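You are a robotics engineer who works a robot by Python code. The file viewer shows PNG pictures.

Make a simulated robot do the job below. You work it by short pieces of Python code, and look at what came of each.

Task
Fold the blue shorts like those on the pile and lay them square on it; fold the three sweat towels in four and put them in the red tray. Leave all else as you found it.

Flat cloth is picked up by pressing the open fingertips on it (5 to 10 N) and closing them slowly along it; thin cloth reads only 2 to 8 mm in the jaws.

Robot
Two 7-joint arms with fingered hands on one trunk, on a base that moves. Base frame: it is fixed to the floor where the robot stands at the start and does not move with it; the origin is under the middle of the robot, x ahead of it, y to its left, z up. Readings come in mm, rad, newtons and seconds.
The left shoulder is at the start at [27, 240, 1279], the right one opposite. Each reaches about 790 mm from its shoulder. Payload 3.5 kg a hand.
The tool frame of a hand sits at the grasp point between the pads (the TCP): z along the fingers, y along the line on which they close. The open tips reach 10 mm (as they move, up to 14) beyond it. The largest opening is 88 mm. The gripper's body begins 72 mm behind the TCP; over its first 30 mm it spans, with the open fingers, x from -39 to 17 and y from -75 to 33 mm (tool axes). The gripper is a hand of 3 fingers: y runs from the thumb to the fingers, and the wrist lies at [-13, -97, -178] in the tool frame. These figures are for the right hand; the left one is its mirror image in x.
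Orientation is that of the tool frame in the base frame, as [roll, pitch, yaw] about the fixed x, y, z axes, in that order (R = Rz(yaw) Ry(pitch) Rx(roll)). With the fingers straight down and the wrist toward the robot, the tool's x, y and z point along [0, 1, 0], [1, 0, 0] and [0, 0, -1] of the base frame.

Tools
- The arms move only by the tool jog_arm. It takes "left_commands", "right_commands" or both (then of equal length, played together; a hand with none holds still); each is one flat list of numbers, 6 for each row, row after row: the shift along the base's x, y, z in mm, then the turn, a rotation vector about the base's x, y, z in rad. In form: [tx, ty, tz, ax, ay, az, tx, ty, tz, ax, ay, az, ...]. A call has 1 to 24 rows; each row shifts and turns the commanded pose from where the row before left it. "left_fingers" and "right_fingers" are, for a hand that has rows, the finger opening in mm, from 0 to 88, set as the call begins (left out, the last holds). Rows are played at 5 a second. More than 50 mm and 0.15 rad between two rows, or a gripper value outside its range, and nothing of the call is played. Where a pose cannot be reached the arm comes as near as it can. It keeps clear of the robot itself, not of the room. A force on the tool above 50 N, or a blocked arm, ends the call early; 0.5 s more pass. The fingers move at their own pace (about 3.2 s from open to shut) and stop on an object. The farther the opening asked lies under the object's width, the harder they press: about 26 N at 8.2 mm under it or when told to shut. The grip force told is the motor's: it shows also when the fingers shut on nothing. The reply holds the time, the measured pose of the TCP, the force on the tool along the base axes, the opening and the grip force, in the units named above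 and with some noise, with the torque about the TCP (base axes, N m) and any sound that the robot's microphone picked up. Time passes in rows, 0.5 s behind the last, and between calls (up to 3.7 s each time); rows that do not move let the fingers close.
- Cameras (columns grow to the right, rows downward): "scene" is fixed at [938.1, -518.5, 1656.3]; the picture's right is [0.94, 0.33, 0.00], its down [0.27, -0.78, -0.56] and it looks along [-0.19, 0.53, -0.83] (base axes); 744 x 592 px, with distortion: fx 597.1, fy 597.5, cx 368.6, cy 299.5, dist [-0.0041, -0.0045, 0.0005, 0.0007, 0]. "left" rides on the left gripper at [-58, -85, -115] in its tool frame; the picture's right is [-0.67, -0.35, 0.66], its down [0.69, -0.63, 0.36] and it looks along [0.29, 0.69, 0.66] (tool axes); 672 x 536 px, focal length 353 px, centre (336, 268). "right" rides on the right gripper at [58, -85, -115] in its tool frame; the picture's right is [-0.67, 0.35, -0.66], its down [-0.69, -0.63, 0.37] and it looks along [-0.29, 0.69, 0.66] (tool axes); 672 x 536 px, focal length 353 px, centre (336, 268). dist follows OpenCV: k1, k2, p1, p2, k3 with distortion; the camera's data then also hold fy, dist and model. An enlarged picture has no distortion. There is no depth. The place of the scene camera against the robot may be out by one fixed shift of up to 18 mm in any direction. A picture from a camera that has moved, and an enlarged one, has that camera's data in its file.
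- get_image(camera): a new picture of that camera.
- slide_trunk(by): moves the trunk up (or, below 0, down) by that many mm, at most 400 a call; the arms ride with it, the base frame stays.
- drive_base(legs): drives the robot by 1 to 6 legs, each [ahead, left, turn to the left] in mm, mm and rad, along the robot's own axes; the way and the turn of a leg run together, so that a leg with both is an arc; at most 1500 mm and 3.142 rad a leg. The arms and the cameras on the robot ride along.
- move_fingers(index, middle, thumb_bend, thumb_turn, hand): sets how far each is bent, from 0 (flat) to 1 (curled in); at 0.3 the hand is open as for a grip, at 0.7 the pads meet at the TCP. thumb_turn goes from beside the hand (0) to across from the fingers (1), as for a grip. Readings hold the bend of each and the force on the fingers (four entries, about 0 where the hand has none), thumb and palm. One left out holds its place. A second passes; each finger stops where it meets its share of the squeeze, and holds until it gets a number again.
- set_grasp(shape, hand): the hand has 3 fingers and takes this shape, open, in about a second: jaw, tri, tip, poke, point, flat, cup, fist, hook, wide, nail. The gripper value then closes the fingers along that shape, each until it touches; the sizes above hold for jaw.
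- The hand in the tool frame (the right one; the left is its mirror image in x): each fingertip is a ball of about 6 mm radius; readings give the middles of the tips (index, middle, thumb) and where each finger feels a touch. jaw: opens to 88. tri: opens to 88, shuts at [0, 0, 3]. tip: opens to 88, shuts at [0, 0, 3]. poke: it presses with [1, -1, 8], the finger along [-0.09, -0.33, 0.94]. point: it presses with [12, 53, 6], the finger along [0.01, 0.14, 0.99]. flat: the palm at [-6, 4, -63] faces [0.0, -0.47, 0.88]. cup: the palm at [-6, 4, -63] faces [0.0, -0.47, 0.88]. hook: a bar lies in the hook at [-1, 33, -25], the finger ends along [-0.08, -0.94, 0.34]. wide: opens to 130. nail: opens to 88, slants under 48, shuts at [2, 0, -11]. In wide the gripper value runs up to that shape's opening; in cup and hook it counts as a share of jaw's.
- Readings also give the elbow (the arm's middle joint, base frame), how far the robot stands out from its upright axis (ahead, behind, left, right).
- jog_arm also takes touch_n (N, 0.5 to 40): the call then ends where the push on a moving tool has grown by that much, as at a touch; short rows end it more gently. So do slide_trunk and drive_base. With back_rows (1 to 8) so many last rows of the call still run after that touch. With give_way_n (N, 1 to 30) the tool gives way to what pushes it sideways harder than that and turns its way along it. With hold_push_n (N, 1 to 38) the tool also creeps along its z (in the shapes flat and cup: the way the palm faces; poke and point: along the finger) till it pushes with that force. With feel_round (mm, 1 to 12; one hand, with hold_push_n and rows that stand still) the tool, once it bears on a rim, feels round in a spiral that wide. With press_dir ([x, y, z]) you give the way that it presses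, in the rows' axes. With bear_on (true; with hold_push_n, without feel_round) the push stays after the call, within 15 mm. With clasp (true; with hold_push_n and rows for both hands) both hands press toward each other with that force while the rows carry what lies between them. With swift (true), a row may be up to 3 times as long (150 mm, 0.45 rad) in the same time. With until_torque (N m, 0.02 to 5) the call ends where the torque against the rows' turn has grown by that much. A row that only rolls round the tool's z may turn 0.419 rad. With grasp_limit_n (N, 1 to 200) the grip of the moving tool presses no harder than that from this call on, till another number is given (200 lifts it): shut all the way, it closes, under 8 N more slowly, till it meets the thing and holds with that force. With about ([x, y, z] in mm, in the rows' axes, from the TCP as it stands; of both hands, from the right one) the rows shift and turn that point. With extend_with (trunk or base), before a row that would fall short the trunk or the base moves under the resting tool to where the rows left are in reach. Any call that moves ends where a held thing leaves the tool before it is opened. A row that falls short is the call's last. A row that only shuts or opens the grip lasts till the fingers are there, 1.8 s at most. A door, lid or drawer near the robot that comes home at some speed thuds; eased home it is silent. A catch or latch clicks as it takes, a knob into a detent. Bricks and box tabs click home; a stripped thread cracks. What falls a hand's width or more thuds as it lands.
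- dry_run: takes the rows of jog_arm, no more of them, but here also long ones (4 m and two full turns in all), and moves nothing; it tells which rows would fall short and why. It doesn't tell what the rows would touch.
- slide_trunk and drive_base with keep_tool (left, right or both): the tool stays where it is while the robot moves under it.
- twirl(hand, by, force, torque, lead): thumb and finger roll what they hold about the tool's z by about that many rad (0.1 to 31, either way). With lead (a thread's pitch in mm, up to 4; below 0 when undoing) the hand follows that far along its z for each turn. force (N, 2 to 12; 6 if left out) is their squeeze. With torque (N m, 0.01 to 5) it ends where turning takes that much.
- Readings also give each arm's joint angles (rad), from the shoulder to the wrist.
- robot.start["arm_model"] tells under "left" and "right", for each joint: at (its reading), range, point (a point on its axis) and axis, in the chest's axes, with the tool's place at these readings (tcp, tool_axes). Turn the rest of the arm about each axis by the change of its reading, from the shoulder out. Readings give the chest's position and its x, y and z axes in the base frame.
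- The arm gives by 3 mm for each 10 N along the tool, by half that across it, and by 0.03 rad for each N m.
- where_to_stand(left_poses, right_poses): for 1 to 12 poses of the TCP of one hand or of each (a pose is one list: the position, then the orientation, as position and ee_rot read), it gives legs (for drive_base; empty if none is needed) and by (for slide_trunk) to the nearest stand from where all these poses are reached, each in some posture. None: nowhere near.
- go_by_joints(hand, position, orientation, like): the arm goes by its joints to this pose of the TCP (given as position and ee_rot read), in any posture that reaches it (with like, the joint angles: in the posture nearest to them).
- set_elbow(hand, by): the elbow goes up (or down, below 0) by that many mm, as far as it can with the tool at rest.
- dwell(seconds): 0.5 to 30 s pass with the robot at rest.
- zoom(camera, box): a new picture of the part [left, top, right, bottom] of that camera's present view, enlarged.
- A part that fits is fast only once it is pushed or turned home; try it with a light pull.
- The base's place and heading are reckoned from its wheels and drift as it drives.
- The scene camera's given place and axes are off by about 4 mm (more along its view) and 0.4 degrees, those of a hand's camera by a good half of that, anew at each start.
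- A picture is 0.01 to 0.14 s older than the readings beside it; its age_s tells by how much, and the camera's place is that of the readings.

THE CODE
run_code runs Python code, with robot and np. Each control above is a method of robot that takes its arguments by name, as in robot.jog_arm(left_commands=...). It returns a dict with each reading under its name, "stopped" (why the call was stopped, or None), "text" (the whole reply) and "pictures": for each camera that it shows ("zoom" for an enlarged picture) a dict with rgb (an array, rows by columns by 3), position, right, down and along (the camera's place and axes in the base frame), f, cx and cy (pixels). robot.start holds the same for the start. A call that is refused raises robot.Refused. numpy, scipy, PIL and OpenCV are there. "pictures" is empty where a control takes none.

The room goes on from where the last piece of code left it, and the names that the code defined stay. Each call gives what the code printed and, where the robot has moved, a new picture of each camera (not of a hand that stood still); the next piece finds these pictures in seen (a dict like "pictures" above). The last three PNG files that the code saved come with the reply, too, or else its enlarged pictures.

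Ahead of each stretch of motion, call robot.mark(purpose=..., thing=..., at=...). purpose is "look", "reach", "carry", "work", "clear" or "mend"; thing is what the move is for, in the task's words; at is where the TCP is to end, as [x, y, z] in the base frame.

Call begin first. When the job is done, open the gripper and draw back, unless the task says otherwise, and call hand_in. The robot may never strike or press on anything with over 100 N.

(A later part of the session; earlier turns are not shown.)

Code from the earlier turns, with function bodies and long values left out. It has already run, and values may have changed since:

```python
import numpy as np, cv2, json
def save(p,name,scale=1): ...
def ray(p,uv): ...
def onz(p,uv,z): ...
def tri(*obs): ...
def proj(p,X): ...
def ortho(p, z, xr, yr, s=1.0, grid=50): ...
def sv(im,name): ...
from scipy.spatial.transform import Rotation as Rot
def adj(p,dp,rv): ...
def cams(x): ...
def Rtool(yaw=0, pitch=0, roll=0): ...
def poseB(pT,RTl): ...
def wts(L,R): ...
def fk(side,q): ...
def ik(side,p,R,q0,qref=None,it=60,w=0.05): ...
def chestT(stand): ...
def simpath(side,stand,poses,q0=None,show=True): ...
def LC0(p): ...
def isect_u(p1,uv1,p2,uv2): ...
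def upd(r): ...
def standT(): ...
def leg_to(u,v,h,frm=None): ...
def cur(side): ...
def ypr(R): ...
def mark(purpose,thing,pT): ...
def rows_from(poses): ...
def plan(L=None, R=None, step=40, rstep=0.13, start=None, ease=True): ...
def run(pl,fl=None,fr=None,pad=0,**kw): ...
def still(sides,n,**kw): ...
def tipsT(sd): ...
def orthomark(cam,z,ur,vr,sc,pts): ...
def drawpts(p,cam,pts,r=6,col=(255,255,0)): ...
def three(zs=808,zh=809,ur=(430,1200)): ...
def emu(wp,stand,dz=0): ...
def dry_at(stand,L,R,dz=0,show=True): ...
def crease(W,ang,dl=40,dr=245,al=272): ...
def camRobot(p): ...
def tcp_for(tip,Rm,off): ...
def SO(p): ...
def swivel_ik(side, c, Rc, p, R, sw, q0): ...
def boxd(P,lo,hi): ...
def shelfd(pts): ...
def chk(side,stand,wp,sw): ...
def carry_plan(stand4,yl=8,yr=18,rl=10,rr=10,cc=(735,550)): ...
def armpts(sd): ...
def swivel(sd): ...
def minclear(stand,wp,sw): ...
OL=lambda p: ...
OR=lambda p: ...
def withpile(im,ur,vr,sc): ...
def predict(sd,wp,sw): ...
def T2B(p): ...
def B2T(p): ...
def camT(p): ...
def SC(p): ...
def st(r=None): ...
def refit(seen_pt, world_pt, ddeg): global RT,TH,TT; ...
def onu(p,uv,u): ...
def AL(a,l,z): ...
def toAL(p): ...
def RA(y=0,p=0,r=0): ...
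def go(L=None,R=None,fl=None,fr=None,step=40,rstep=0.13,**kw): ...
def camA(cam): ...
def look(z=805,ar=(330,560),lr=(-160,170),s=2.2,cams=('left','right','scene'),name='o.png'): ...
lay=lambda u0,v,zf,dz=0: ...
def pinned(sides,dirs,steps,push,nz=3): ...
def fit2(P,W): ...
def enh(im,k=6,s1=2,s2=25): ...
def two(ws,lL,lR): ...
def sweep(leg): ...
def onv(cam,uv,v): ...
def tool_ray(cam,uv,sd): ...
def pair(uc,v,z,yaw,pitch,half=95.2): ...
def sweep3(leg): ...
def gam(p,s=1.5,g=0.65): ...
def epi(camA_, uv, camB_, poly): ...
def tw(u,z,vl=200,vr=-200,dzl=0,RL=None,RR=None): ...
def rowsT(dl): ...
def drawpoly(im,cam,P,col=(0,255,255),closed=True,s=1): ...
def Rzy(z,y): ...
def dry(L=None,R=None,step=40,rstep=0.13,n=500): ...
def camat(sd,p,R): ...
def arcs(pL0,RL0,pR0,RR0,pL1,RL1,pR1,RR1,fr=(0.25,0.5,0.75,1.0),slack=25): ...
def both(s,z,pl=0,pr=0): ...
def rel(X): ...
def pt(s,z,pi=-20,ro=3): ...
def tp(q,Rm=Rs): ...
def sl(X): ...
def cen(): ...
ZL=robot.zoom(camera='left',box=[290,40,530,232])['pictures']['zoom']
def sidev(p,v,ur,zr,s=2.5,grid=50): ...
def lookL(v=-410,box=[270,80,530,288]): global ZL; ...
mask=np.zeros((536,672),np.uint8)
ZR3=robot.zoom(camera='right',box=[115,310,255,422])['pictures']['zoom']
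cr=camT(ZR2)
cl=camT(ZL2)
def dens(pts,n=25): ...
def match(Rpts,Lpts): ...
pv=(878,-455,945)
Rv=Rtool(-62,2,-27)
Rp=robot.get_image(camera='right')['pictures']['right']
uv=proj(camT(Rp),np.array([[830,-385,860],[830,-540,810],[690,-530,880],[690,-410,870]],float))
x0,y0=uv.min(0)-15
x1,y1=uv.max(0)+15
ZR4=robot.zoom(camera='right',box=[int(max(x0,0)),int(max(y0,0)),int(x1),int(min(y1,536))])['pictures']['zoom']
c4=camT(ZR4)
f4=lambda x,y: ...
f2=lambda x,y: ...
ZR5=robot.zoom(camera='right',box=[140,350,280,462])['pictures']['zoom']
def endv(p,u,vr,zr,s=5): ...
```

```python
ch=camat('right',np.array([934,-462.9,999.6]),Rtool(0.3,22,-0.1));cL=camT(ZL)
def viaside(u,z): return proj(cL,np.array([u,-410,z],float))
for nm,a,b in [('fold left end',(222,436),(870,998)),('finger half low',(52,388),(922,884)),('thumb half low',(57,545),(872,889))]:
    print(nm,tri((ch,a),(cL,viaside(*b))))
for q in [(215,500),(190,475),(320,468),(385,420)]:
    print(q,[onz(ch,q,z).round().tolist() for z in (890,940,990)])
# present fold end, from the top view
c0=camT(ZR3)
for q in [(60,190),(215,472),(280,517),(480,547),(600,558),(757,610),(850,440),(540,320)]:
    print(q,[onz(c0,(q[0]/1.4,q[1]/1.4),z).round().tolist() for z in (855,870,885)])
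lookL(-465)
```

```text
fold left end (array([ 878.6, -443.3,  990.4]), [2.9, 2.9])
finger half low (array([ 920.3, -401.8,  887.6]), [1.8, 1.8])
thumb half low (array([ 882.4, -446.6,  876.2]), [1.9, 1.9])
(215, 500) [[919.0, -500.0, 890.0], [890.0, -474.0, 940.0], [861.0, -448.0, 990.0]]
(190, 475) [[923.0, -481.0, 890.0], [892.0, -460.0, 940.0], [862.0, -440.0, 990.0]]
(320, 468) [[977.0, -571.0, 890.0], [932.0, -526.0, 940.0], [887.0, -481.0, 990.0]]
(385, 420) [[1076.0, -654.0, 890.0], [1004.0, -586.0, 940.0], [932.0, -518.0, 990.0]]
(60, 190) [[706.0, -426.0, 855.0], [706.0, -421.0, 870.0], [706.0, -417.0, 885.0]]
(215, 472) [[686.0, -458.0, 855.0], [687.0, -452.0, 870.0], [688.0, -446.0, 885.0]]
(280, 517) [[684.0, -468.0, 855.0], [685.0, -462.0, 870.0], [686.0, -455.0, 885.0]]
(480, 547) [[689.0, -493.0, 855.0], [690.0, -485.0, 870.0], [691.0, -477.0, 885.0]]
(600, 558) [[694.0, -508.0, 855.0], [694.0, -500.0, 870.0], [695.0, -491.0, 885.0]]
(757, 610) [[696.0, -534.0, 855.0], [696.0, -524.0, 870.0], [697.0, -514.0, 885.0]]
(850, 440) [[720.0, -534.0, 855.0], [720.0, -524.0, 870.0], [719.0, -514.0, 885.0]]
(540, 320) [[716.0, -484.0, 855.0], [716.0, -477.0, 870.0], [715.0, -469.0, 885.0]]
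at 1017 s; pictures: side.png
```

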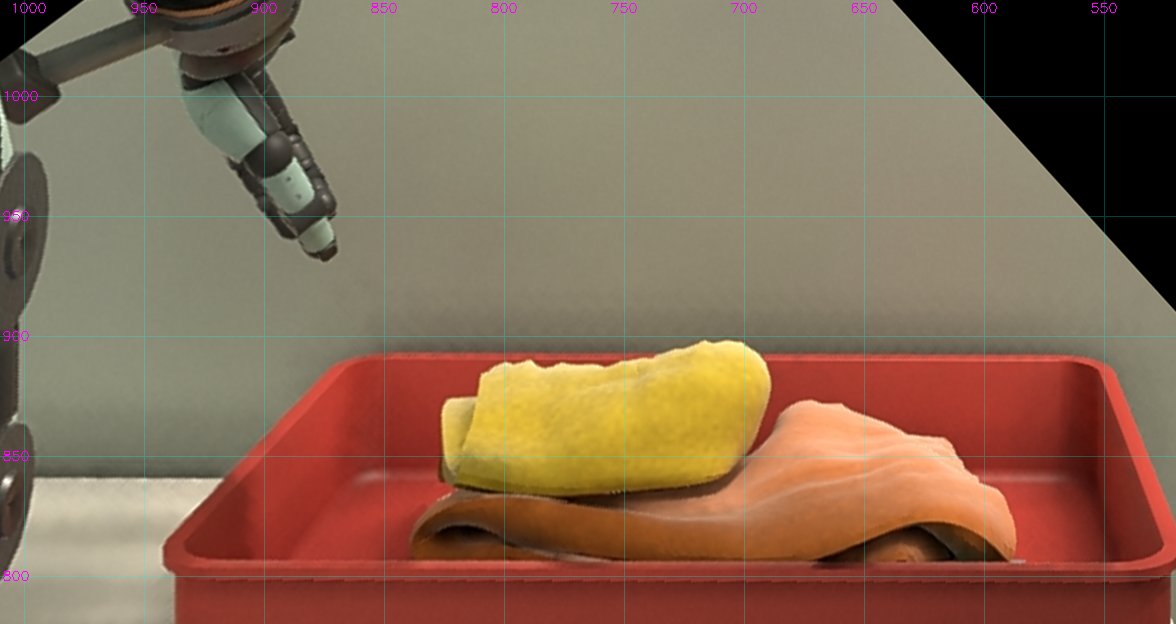

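```python
Rw=Rtool(0,42,0)
wp=[((790,-445,985),Rtool(-35,14,-14)),((690,-460,960),Rtool(-6,36,-2)),((676,-466,912),Rw),((700,-466,888),Rw),((721,-466,882),Rw)]
dry(None,wp,n=300)
print(swivel('right'))
for s in (80,60): predict('right',[(np.array(p,float),Rm) for p,Rm in wp]+[(np.array([640,-430,975.]),Rtool(0,0,0)),(np.array([775,-430,880.]),Rtool(0,-32,0))],s)
```

```text
14 every row is in reach
right fingertips at the last pose, as now bent (base frame): [[442.0, -766.0, 892.0], [435.0, -779.0, 893.0], [412.0, -756.0, 866.0]]
73.79904546529521
right [ 790. -445.  985.] e 0 sw 80 E [ 435. -462. 1138.] W [ 696. -342. 1132.] shelf 745
right [ 690. -460.  960.] e 0 sw 80 E [ 225. -440. 1103.] W [ 507. -447. 1047.] shelf 744
right [ 676. -466.  912.] e 0 sw 80 E [ 219. -423. 1073.] W [ 485. -479.  979.] shelf 744
right [ 700. -466.  888.] e 0 sw 80 E [ 247. -428. 1062.] W [ 509. -479.  955.] shelf 744
right [ 721. -466.  882.] e 0 sw 80 E [ 268. -433. 1059.] W [ 530. -479.  949.] shelf 745
right [ 640. -430.  975.] e 0 sw 80 E [ 257. -466. 1153.] W [ 543. -443. 1153.] shelf 744
right [ 775. -430.  880.] e 0 sw 80 E [ 504. -430. 1128.] W [ 787. -443. 1082.] shelf 745
right [ 790. -445.  985.] e 0 sw 60 E [ 432. -434. 1066.] W [ 696. -342. 1132.] shelf 745
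right [ 690. -460.  960.] e 0 sw 60 E [ 225. -397. 1033.] W [ 507. -447. 1047.] shelf 744
right [ 676. -466.  912.] e 0 sw 60 E [ 218. -377. 1014.] W [ 485. -479.  979.] shelf 744
right [ 700. -466.  888.] e 0 sw 60 E [ 243. -383. 1007.] W [ 509. -479.  955.] shelf 744
right [ 721. -466.  882.] e 0 sw 60 E [ 263. -390. 1006.] W [ 530. -479.  949.] shelf 745
right [ 640. -430.  975.] e 0 sw 60 E [ 267. -440. 1073.] W [ 543. -443. 1153.] shelf 745
right [ 775. -430.  880.] e 0 sw 60 E [ 502. -411. 1083.] W [ 787. -443. 1082.] shelf 745
at 1017 s; pictures: scene
```

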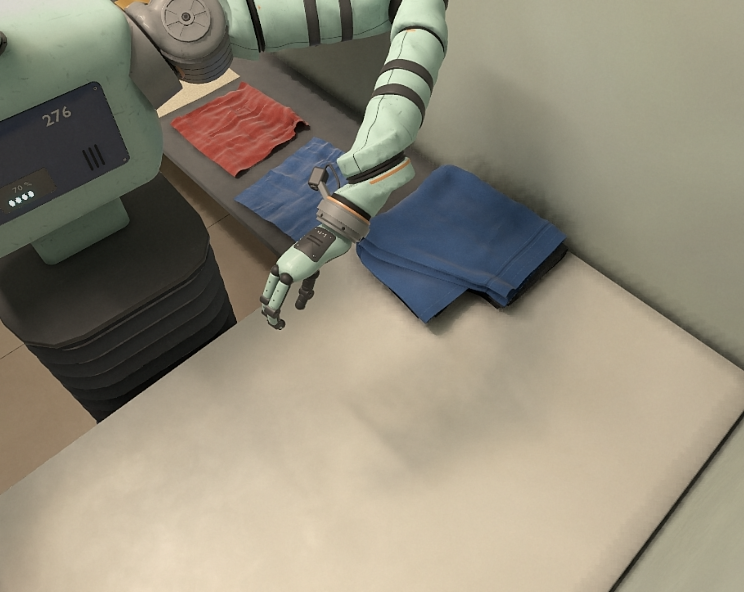

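```python
mark('mend','yellow sweat towel',(721,-466,882))
r=go(None,[((790,-445,985),Rtool(-35,14,-14)),((695,-460,955),Rtool(-6,36,-2)),((682,-466,902),Rw)],fr=46,step=30,rstep=0.13)
print(tipsT('right'))
ZL=robot.zoom(camera='left',box=[345,90,505,218])['pictures']['zoom'];sv(sidev(camT(ZL),-466,(580,860),(820,970),4,grid=20),'side.png')
```

```text
stopped: None t 1020.7
stand [321.4  60.7  -3.4] chest z 1214.0
left [ 714.8  169.2 1049.9] [-82.1  22.2   0.1] F [-0.3 -0.9  0.5] gap 34.5 grip 0.0 elb [ 540.  557. 1231.] q [ 1.07  1.44 -1.11  2.19  2.37 -0.58 -0.7 ]
right [ 681.5 -466.6  900.8] [-0.3 42.  -0. ] F [-2.   1.1  1.7] gap 44.9 grip 0.0 elb [ 224. -416. 1063.] q [-0.47  0.95  0.17  1.77 -0.07  0.18  0.94]
[[ 705.59535236 -461.52038691  916.80520166]
 [ 705.44536483 -476.11976829  918.22490833]
 [ 659.99854336 -466.95998688  878.63974922]]
at 1021 s; pictures: scene, right, side.png
```

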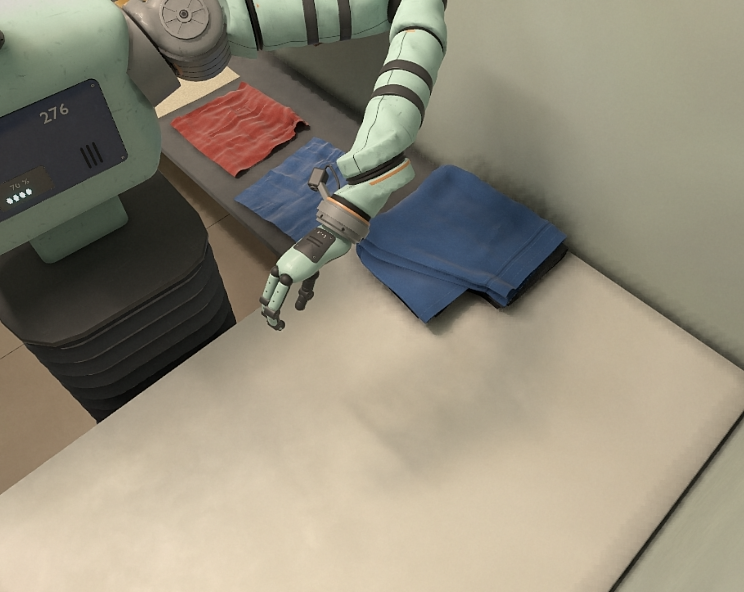

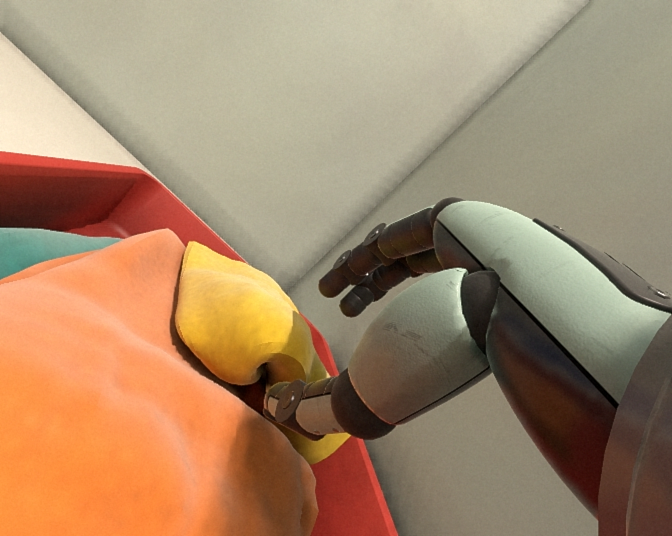

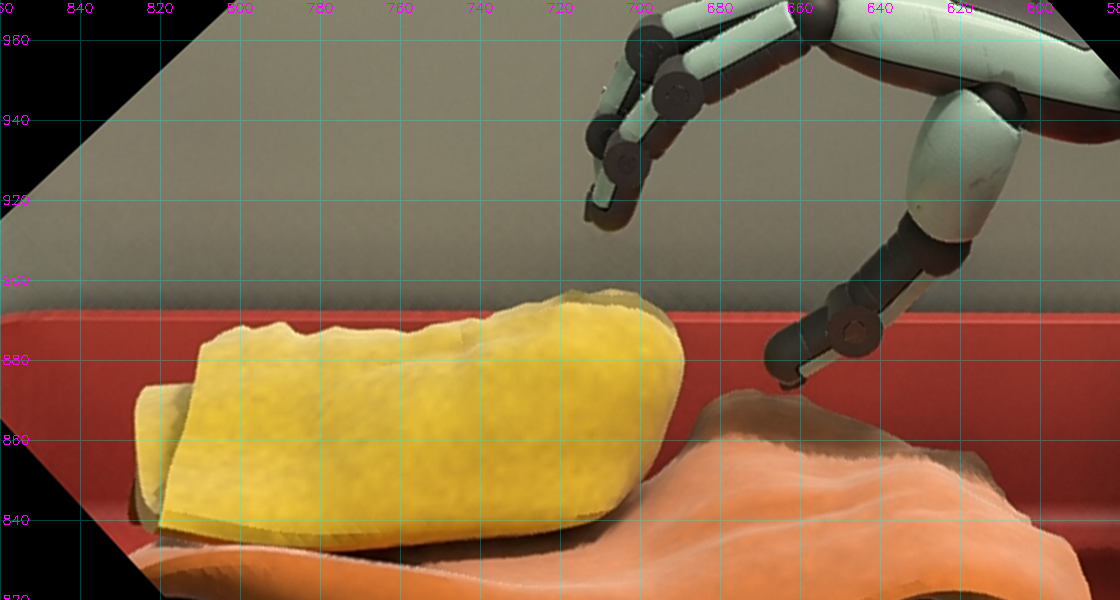

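```python
ZR6=robot.zoom(camera='right',box=[150,240,400,480])['pictures']['zoom']
im=endv(camT(ZR6),694,(-550,-400),(820,915),6)
sv(im,'e.png');sv(gam(ZR6,1.3,0.9),'z.png');print(camT(ZR6)['position'].round())
```

```text
[ 541. -408.  929.]
at 1021 s; pictures: e.png, z.png
```

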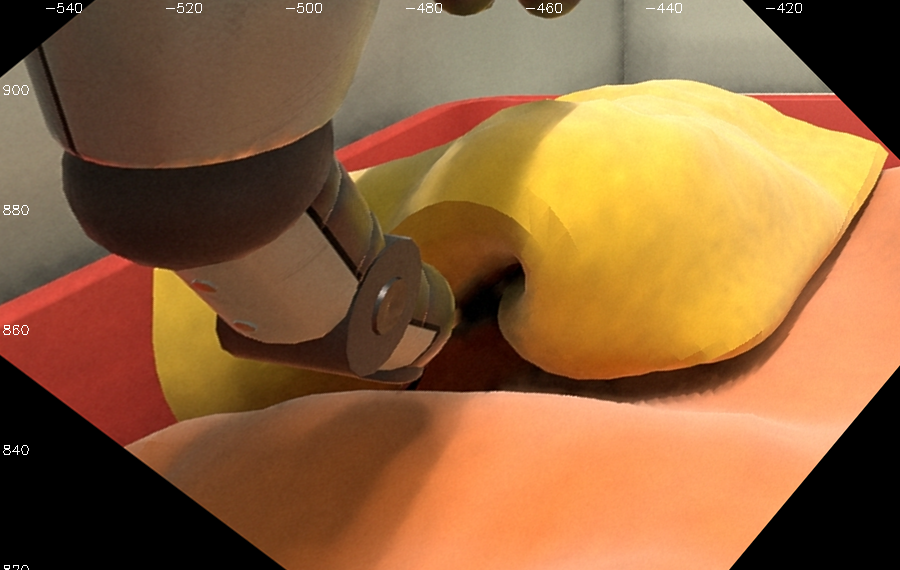

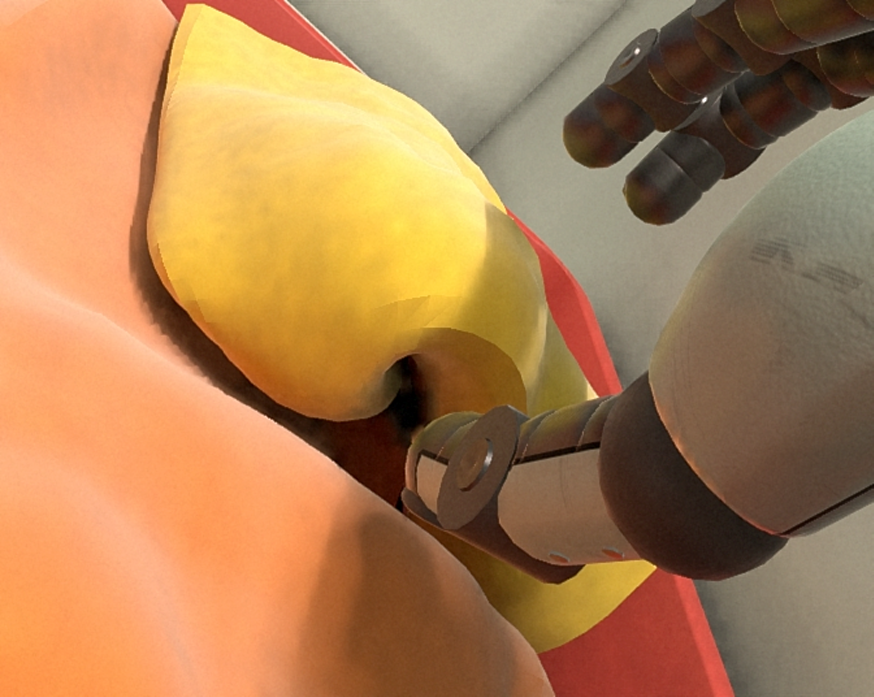

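```python
mark('mend','yellow sweat towel',(716,-474,881))
r=go(None,[((705,-474,893),Rw),((731,-474,889),Rw)],step=10)
print(tipsT('right'))
ZL=robot.zoom(camera='left',box=[345,90,505,218])['pictures']['zoom'];a=sidev(camT(ZL),-474,(580,860),(820,970),4,grid=20)
r=upd(robot.jog_arm(right_commands=rowsT([[-2,0,-1.1,0,0,0]]*8+[[0]*6]*2),right_fingers=5));st(r);print(tipsT('right'))
ZL=robot.zoom(camera='left',box=[345,90,505,218])['pictures']['zoom'];b=sidev(camT(ZL),-474,(580,860),(820,970),4,grid=20)
sv(np.vstack([a,b]),'side.png')
```

```text
stopped: None t 1022.6
stand [321.5  60.8  -3.4] chest z 1214.0
left [ 714.4  169.2 1050.1] [-82.1  22.2   0.1] F [-0.2 -0.7  0.3] gap 34.5 grip 0.0 elb [ 539.  557. 1231.] q [ 1.07  1.44 -1.11  2.19  2.37 -0.58 -0.7 ]
right [ 730.5 -473.9  889.6] [ 0.1 41.9  0.1] F [-3.2  0.2  0.7] gap 45.2 grip 0.0 elb [ 274. -427. 1052.] q [-0.28  0.98  0.05  1.62 -0.07  0.18  0.94]
[[ 754.61009304 -468.64371039  905.58631425]
 [ 754.57832708 -483.24523371  906.99148607]
 [ 709.0200297  -474.4098715   867.46076492]]
stopped: None t 1025.1
stand [321.5  60.8  -3.4] chest z 1214.0
left [ 714.6  169.2 1050.1] [-82.1  22.2   0.1] F [-0.2 -0.7  0.3] gap 34.5 grip 0.0 elb [ 540.  557. 1231.] q [ 1.07  1.44 -1.11  2.19  2.37 -0.58 -0.7 ]
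right [ 714.9 -473.7  880.8] [ 0.1 41.9  0.1] F [-1.   0.7 -0.1] gap 4.9 grip 1.4 elb [ 261. -421. 1048.] q [-0.32  0.96  0.07  1.62 -0.08  0.21  0.92]
[[ 723.25047087 -468.59691441  883.89439237]
 [ 723.35323018 -483.59798207  885.150342  ]
 [ 707.43447467 -473.31929114  870.08376523]]
at 1025 s; pictures: scene, right, side.png
```

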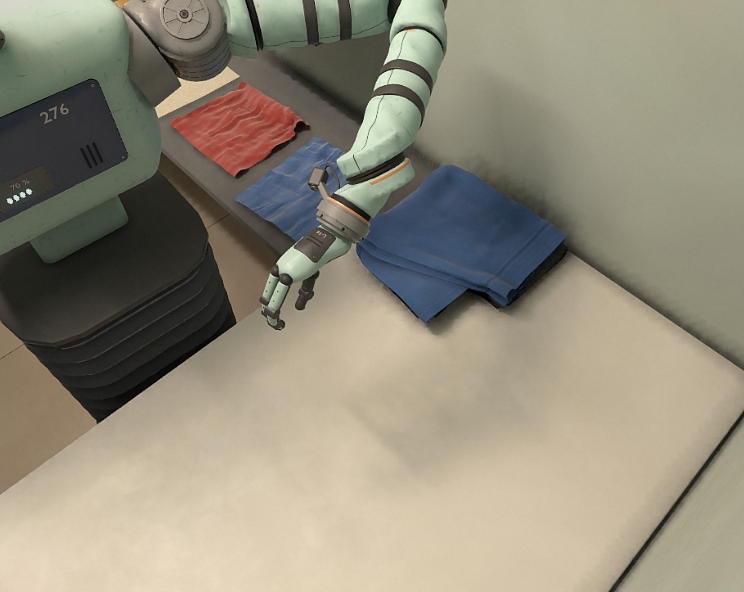

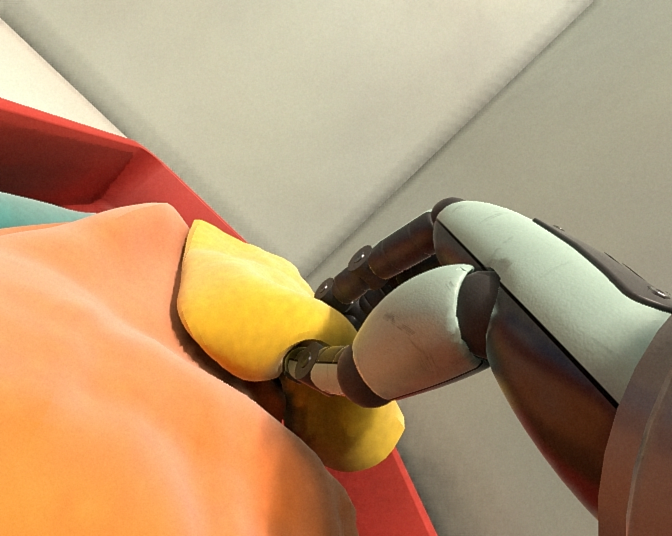

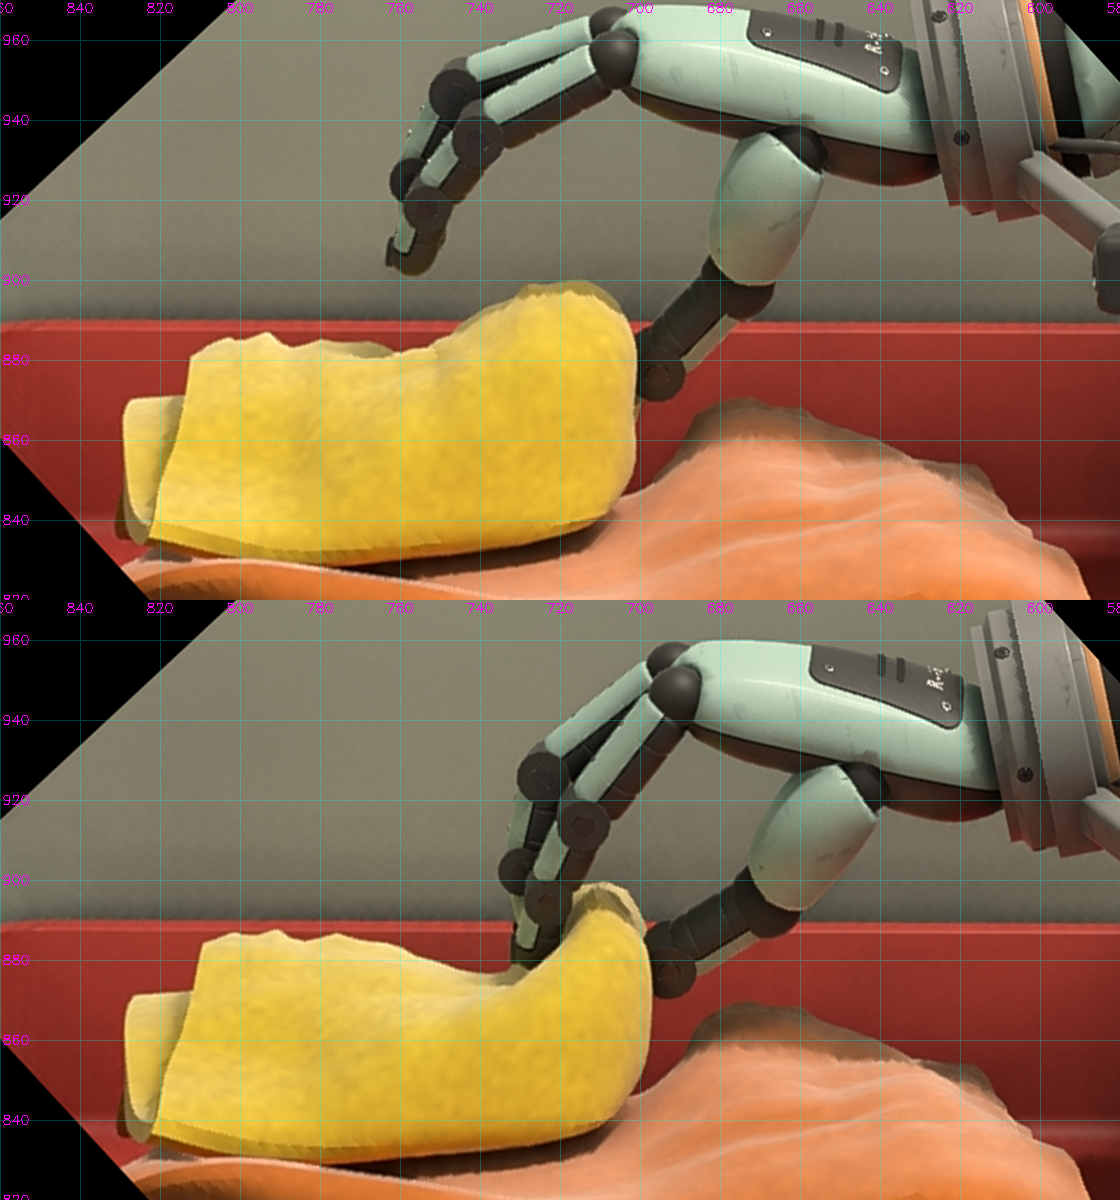

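```python
mark('mend','yellow sweat towel',(735,-440,1000))
r=go(None,[((728,-470,915),Rtool(0,34,0)),((750,-460,965),Rtool(0,18,0)),((735,-440,1000),Rtool(0,2,0))],step=14,rstep=0.08)
ZL=robot.zoom(camera='left',box=[310,70,520,238])['pictures']['zoom'];sv(sidev(camT(ZL),-440,(580,880),(820,1040),3.4,grid=20),'side.png')
```

```text
stopped: None t 1028.0
stand [321.4  60.7  -3.4] chest z 1214.0
left [ 714.6  169.2 1050.1] [-82.1  22.2   0.1] F [-0.5 -0.6  0.1] gap 34.5 grip 0.2 elb [ 539.  557. 1231.] q [ 1.07  1.44 -1.11  2.19  2.37 -0.58 -0.7 ]
right [ 735.2 -440.4 1000.4] [ 0.1  2.1 -0.1] F [-1.5  0.7 -0.8] gap 2.6 grip 0.0 elb [ 369. -471. 1297.] q [ 0.77  1.88 -1.08  1.9   1.64 -0.52  0.5 ]
at 1029 s; pictures: scene, right, side.png
```

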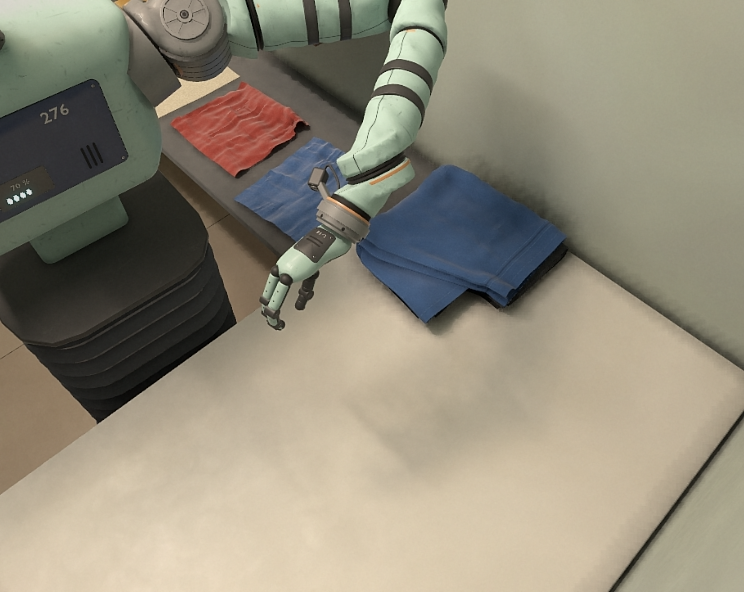

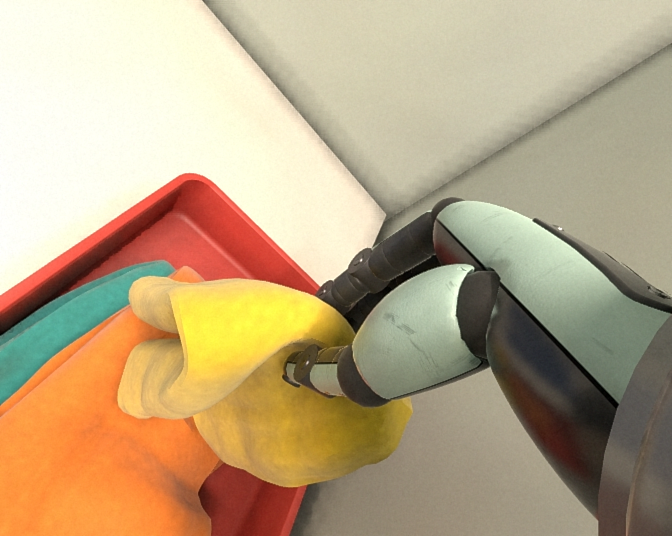

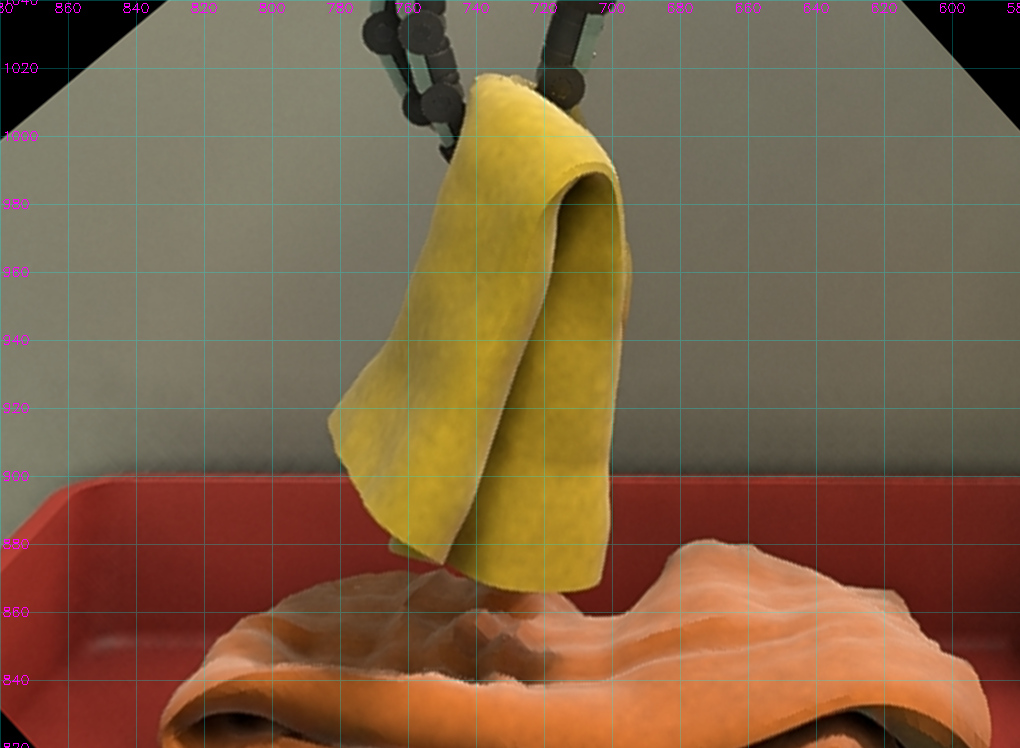

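```python
ZR7=robot.zoom(camera='right',box=[100,250,430,513])['pictures']['zoom'];sv(gam(ZR7,1.4,1.1),'z.png')
ch=camT(seen['right']);cL=camT(ZL)
vs_=lambda u,z: proj(cL,np.array([u,-440,z],float))
for nm,a,b in [('fold left end',(172,290),(712,991)),('fold left end b',(185,370),(700,988)),('finger half low',(131,290),(750,874)),('thumb half low',(120,400),(703,868))]:
    print(nm,tri((ch,a),(cL,vs_(*b))))
for q in [(200,430),(250,478),(310,487),(385,460),(412,400)]:
    print(q,[onz(ch,q,z).round().tolist() for z in (880,930,980)])
for b in [(783,916),(765,880)]: print(b,[onv(cL,vs_(*b),v).round().tolist() for v in (-440,-470,-500)])
```

```text
fold left end (array([ 706.3, -384.2, 1001.3]), [0.0, 0.0])
fold left end b (array([ 694.6, -405. ,  993.7]), [2.6, 2.6])
finger half low (array([ 742.1, -370. ,  899.7]), [3.2, 3.2])
thumb half low (array([ 701.4, -408. ,  879.7]), [1.2, 1.2])
(200, 430) [[713.0, -456.0, 880.0], [699.0, -440.0, 930.0], [684.0, -424.0, 980.0]]
(250, 478) [[708.0, -502.0, 880.0], [694.0, -476.0, 930.0], [681.0, -450.0, 980.0]]
(310, 487) [[725.0, -548.0, 880.0], [708.0, -512.0, 930.0], [691.0, -477.0, 980.0]]
(385, 460) [[778.0, -613.0, 880.0], [750.0, -564.0, 930.0], [721.0, -514.0, 980.0]]
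(412, 400) [[850.0, -632.0, 880.0], [806.0, -578.0, 930.0], [762.0, -524.0, 980.0]]
(783, 916) [[783.0, -440.0, 916.0], [789.0, -470.0, 907.0], [795.0, -500.0, 899.0]]
(765, 880) [[765.0, -440.0, 880.0], [770.0, -470.0, 870.0], [775.0, -500.0, 860.0]]
at 1030 s; pictures: z.png
```

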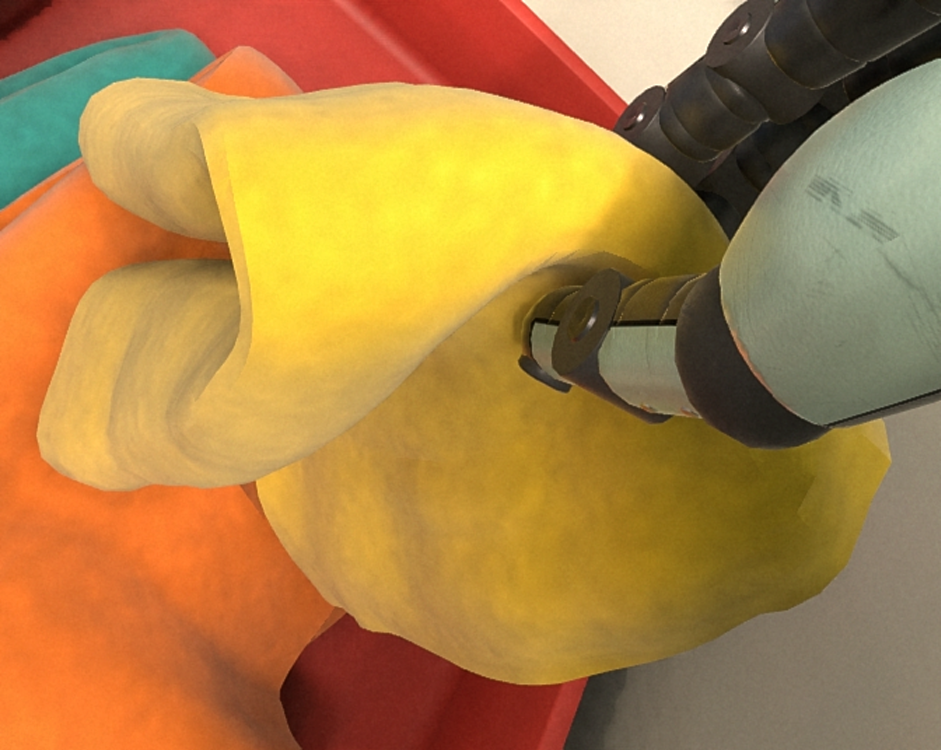

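```python
U=733
w1=[((735,-370,1008),Rtool(-32,0,0)),((U,-290,1000),Rtool(-70,-4,0)),((U,-256,968),Rtool(-90,-8,0))]
pth=[(-258,941,-10),(-305,940,-13),(-355,938,-16),(-400,929,-19),(-435,909,-21),(-460,890,-22),(-474,879,-22)]
w2=[((U,v,z),Rtool(-90,p,0)) for v,z,p in pth]
dry(None,w1+w2,n=400)
print(swivel('right'))
for s in (110,85): predict('right',[(np.array(p,float),Rm) for p,Rm in w1+w2[::2]],s)
```

```text
20 every row is in reach
right fingertips at the last pose, as now bent (base frame): [[434.0, -782.0, 872.0], [420.0, -777.0, 872.0], [439.0, -762.0, 880.0]]
117.54339048184353
right [ 735. -370. 1008.] e 0 sw 110 E [ 418. -467. 1295.] W [ 646. -329. 1186.] shelf 745
right [ 733. -290. 1000.] e 0 sw 110 E [ 525. -425. 1288.] W [ 692. -215. 1184.] shelf 745
right [ 733. -256.  968.] e 4 sw 148 E [ 590. -304. 1387.] W [ 729. -192. 1161.] shelf 744
right [ 733. -258.  941.] e 3 sw 149 E [ 599. -307. 1369.] W [ 728. -200. 1136.] shelf 744
right [ 733. -355.  938.] e 0 sw 110 E [ 497. -446. 1255.] W [ 720. -311. 1136.] shelf 746
right [ 733. -435.  909.] e 0 sw 110 E [ 467. -462. 1234.] W [ 720. -408. 1110.] shelf 746
right [ 733. -474.  879.] e 0 sw 110 E [ 465. -462. 1211.] W [ 720. -451. 1080.] shelf 746
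right [ 735. -370. 1008.] e 0 sw 85 E [ 400. -478. 1184.] W [ 646. -329. 1186.] shelf 746
right [ 733. -290. 1000.] e 1 sw 99 E [ 515. -438. 1240.] W [ 693. -219. 1185.] shelf 746
right [ 733. -256.  968.] e 4 sw 148 E [ 590. -304. 1387.] W [ 728. -192. 1161.] shelf 744
right [ 733. -258.  941.] e 4 sw 146 E [ 596. -317. 1363.] W [ 730. -202. 1137.] shelf 744
right [ 733. -355.  938.] e 0 sw 85 E [ 472. -453. 1159.] W [ 720. -311. 1136.] shelf 746
right [ 733. -435.  909.] e 0 sw 85 E [ 441. -463. 1150.] W [ 720. -408. 1110.] shelf 746
right [ 733. -474.  879.] e 0 sw 85 E [ 439. -460. 1137.] W [ 720. -451. 1080.] shelf 746
at 1030 s; pictures: scene
```

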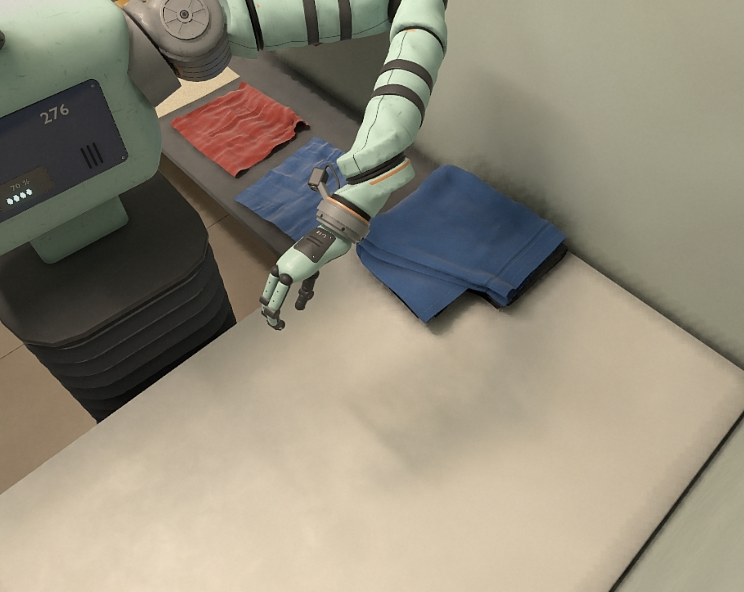

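```python
w1=[((735,-370,1008),Rtool(-30,0,0)),((U,-295,1002),Rtool(-62,-3,0)),((U,-258,975),Rtool(-80,-5,0))]
mark('mend','yellow sweat towel',(U,-258,975))
r=go(None,w1,fr=0,step=18,rstep=0.09,grasp_limit_n=3)
ZL=robot.zoom(camera='left',box=[310,70,540,254])['pictures']['zoom'];sv(sidev(camT(ZL),-250,(600,880),(800,1020),3.4,grid=20),'side.png')
```

```text
stopped: None t 1033.9
stand [321.4  60.7  -3.4] chest z 1212.6
left [ 714.5  169.5 1050.1] [-82.1  22.2   0.1] F [-0.4 -0.6  0.2] gap 34.5 grip 0.1 elb [ 538.  558. 1231.] q [ 1.07  1.45 -1.1   2.2   2.37 -0.58 -0.7 ]
right [ 733.1 -257.8  975.3] [-80.  -5.   0.] F [-0.9  0.9  0.9] gap 1.7 grip 2.4 elb [ 585. -300. 1396.] q [ 2.2   0.92 -2.53  2.06  1.85 -1.23  3.01]
at 1035 s; pictures: scene, right, side.png
```

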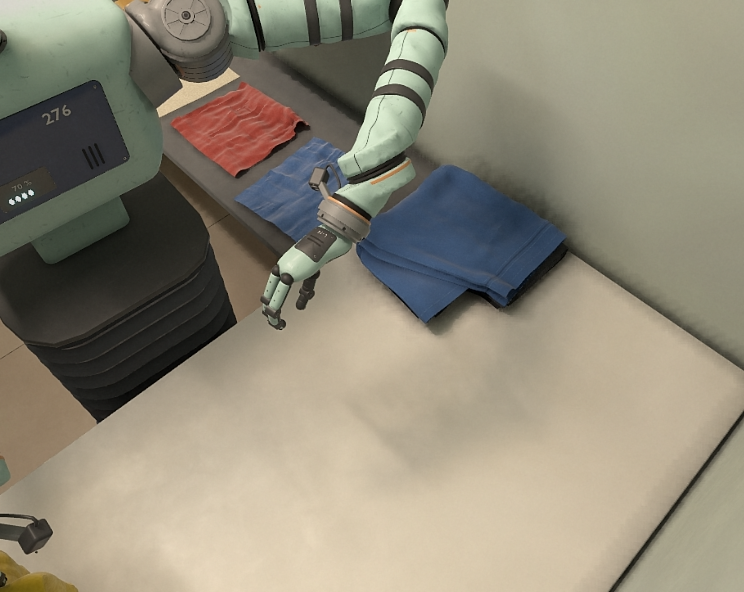

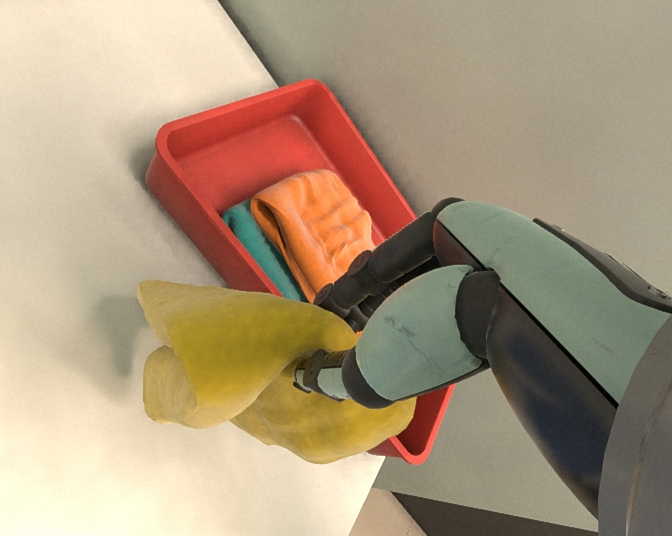

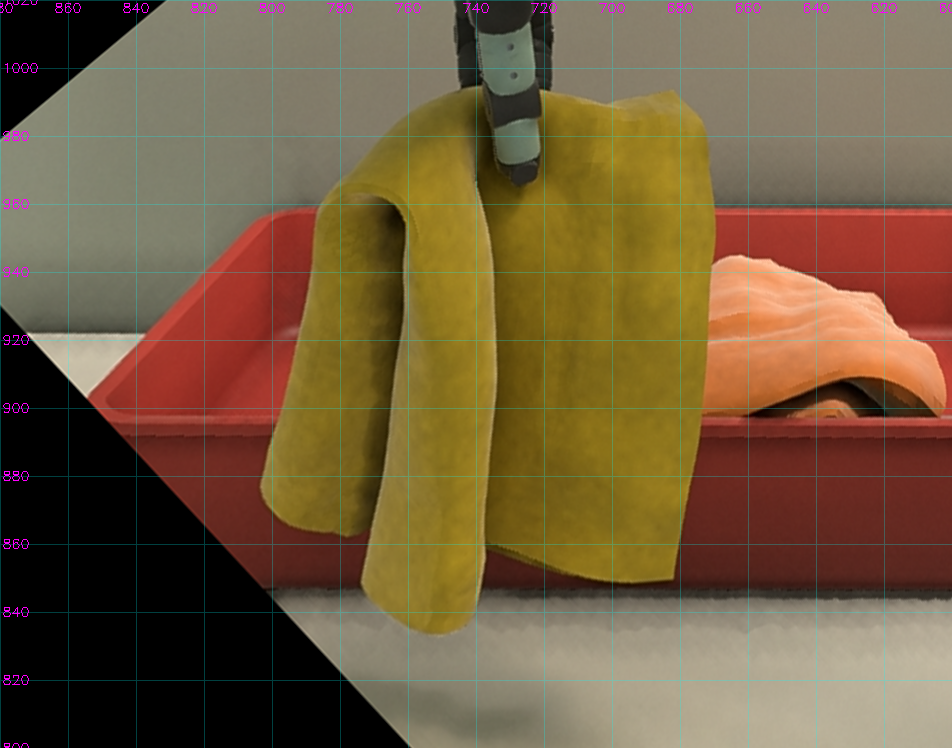

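```python
pth=[(-259,943,-80,-7),(-305,940,-83,-11),(-355,938,-87,-15),(-400,929,-90,-19),(-435,909,-90,-21),(-460,890,-90,-22),(-474,879,-90,-22)]
w2=[((U+3-i,v,z),Rtool(y,p,0)) for i,(v,z,y,p) in enumerate(pth)]
mark('mend','yellow sweat towel',w2[-1][0])
r=go(None,w2,step=15,rstep=0.06)
ZL=robot.zoom(camera='left',box=[340,90,520,234])['pictures']['zoom'];sv(sidev(camT(ZL),-380,(600,880),(810,980),3.8,grid=20),'side.png')
```

```text
stopped: None t 1039.7
stand [321.5  60.8  -3.4] chest z 1212.7
left [ 714.5  168.8 1050.1] [-82.1  22.2   0.1] F [ 0.4 -0.8 -1.1] gap 34.5 grip 0.0 elb [ 538.  558. 1231.] q [ 1.07  1.45 -1.11  2.2   2.37 -0.58 -0.7 ]
right [ 729.8 -474.6  878.2] [-89.6 -22.    0.4] F [0.3 0.5 2. ] gap 1.7 grip 3.0 elb [ 497. -443. 1270.] q [ 1.5   1.45 -2.11  1.5   1.85 -1.01  2.16]
at 1040 s; pictures: scene, right, side.png
```

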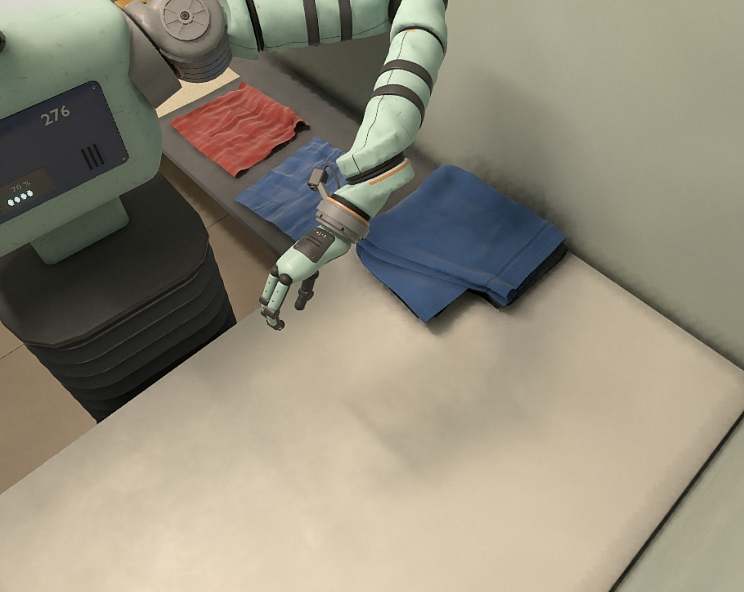

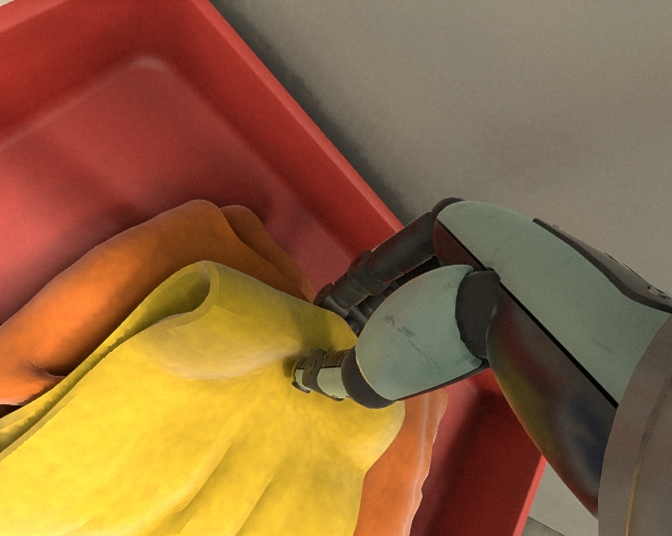

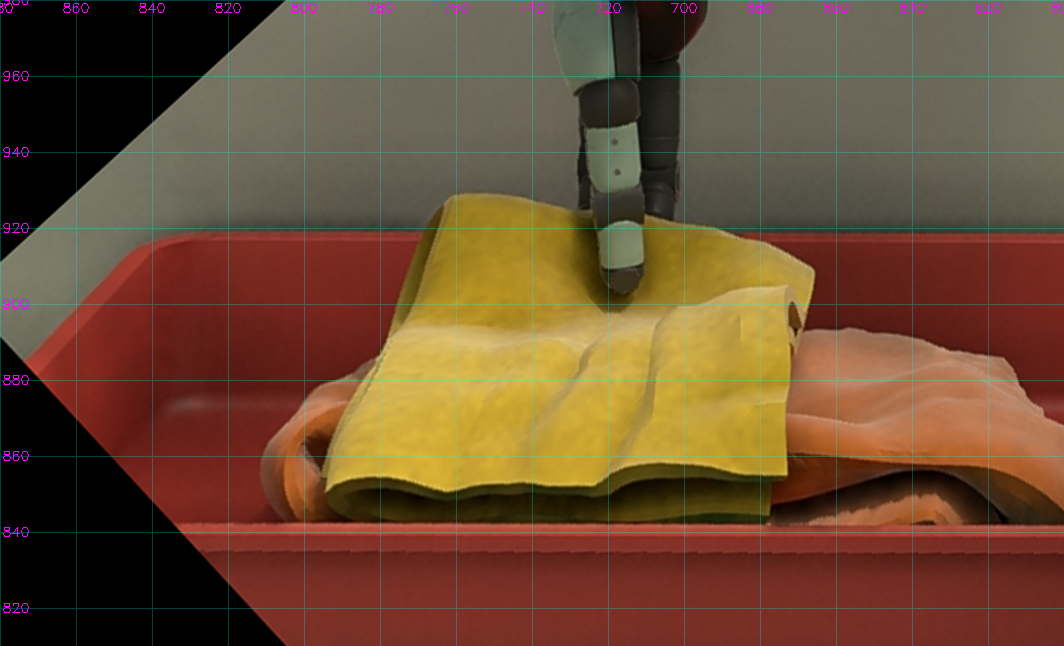

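```python
Y=np.array([[805,-340,860],[805,-505,865],[660,-505,865],[660,-340,860]],float)
p0,R0_=cur('right');res=[]
for u in (680,710,740,770):
  for v in (-480,-450,-420,-390):
    for z in (980,1010,1040):
      for yaw in (-75,-60,-45,-30):
        for pit in (-15,-5,5,15):
          for roll in (-15,0,15):
            Rm=Rtool(yaw,pit,roll);c=camat('right',np.array([u,v,z],float),Rm);uv=proj(c,Y)
            if uv.min()<5 or uv[:,0].max()>667 or uv[:,1].max()>531: continue
            m=np.zeros_like(mask);cv2.fillPoly(m,[uv.astype(np.int32)],255)
            if (m&mask).any(): continue
            cost=np.linalg.norm(np.array([u,v,z])-p0)+150*Rot.from_matrix(Rm@R0_.T).magnitude()
            res.append((round(cost),u,v,z,yaw,pit,roll,c['position'].round().tolist()))
res.sort();[print(x) for x in res[:10]];
ZL2=robot.zoom(camera='left',box=[385,130,475,202])['pictures']['zoom'];sv(gam(ZL2,1.4,0.7),'z2.png')
```

```text
(214, 710, -420, 1040, -75, -15, 0, [753.0, -354.0, 1173.0])
(233, 740, -390, 1010, -75, -5, -15, [803.0, -294.0, 1113.0])
(243, 710, -420, 1010, -60, -15, -15, [756.0, -327.0, 1124.0])
(248, 680, -390, 1040, -75, -5, 0, [717.0, -302.0, 1162.0])
(249, 740, -390, 1040, -75, -15, -15, [808.0, -312.0, 1154.0])
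(250, 710, -390, 1040, -75, -15, -15, [778.0, -312.0, 1154.0])
(258, 680, -420, 1040, -60, -15, 0, [704.0, -345.0, 1173.0])
(259, 740, -390, 1040, -75, -5, -15, [803.0, -294.0, 1143.0])
(261, 680, -450, 1010, -45, -15, 0, [684.0, -372.0, 1143.0])
(263, 710, -390, 1010, -60, -5, -15, [746.0, -281.0, 1113.0])
at 1040 s; pictures: z2.png
```

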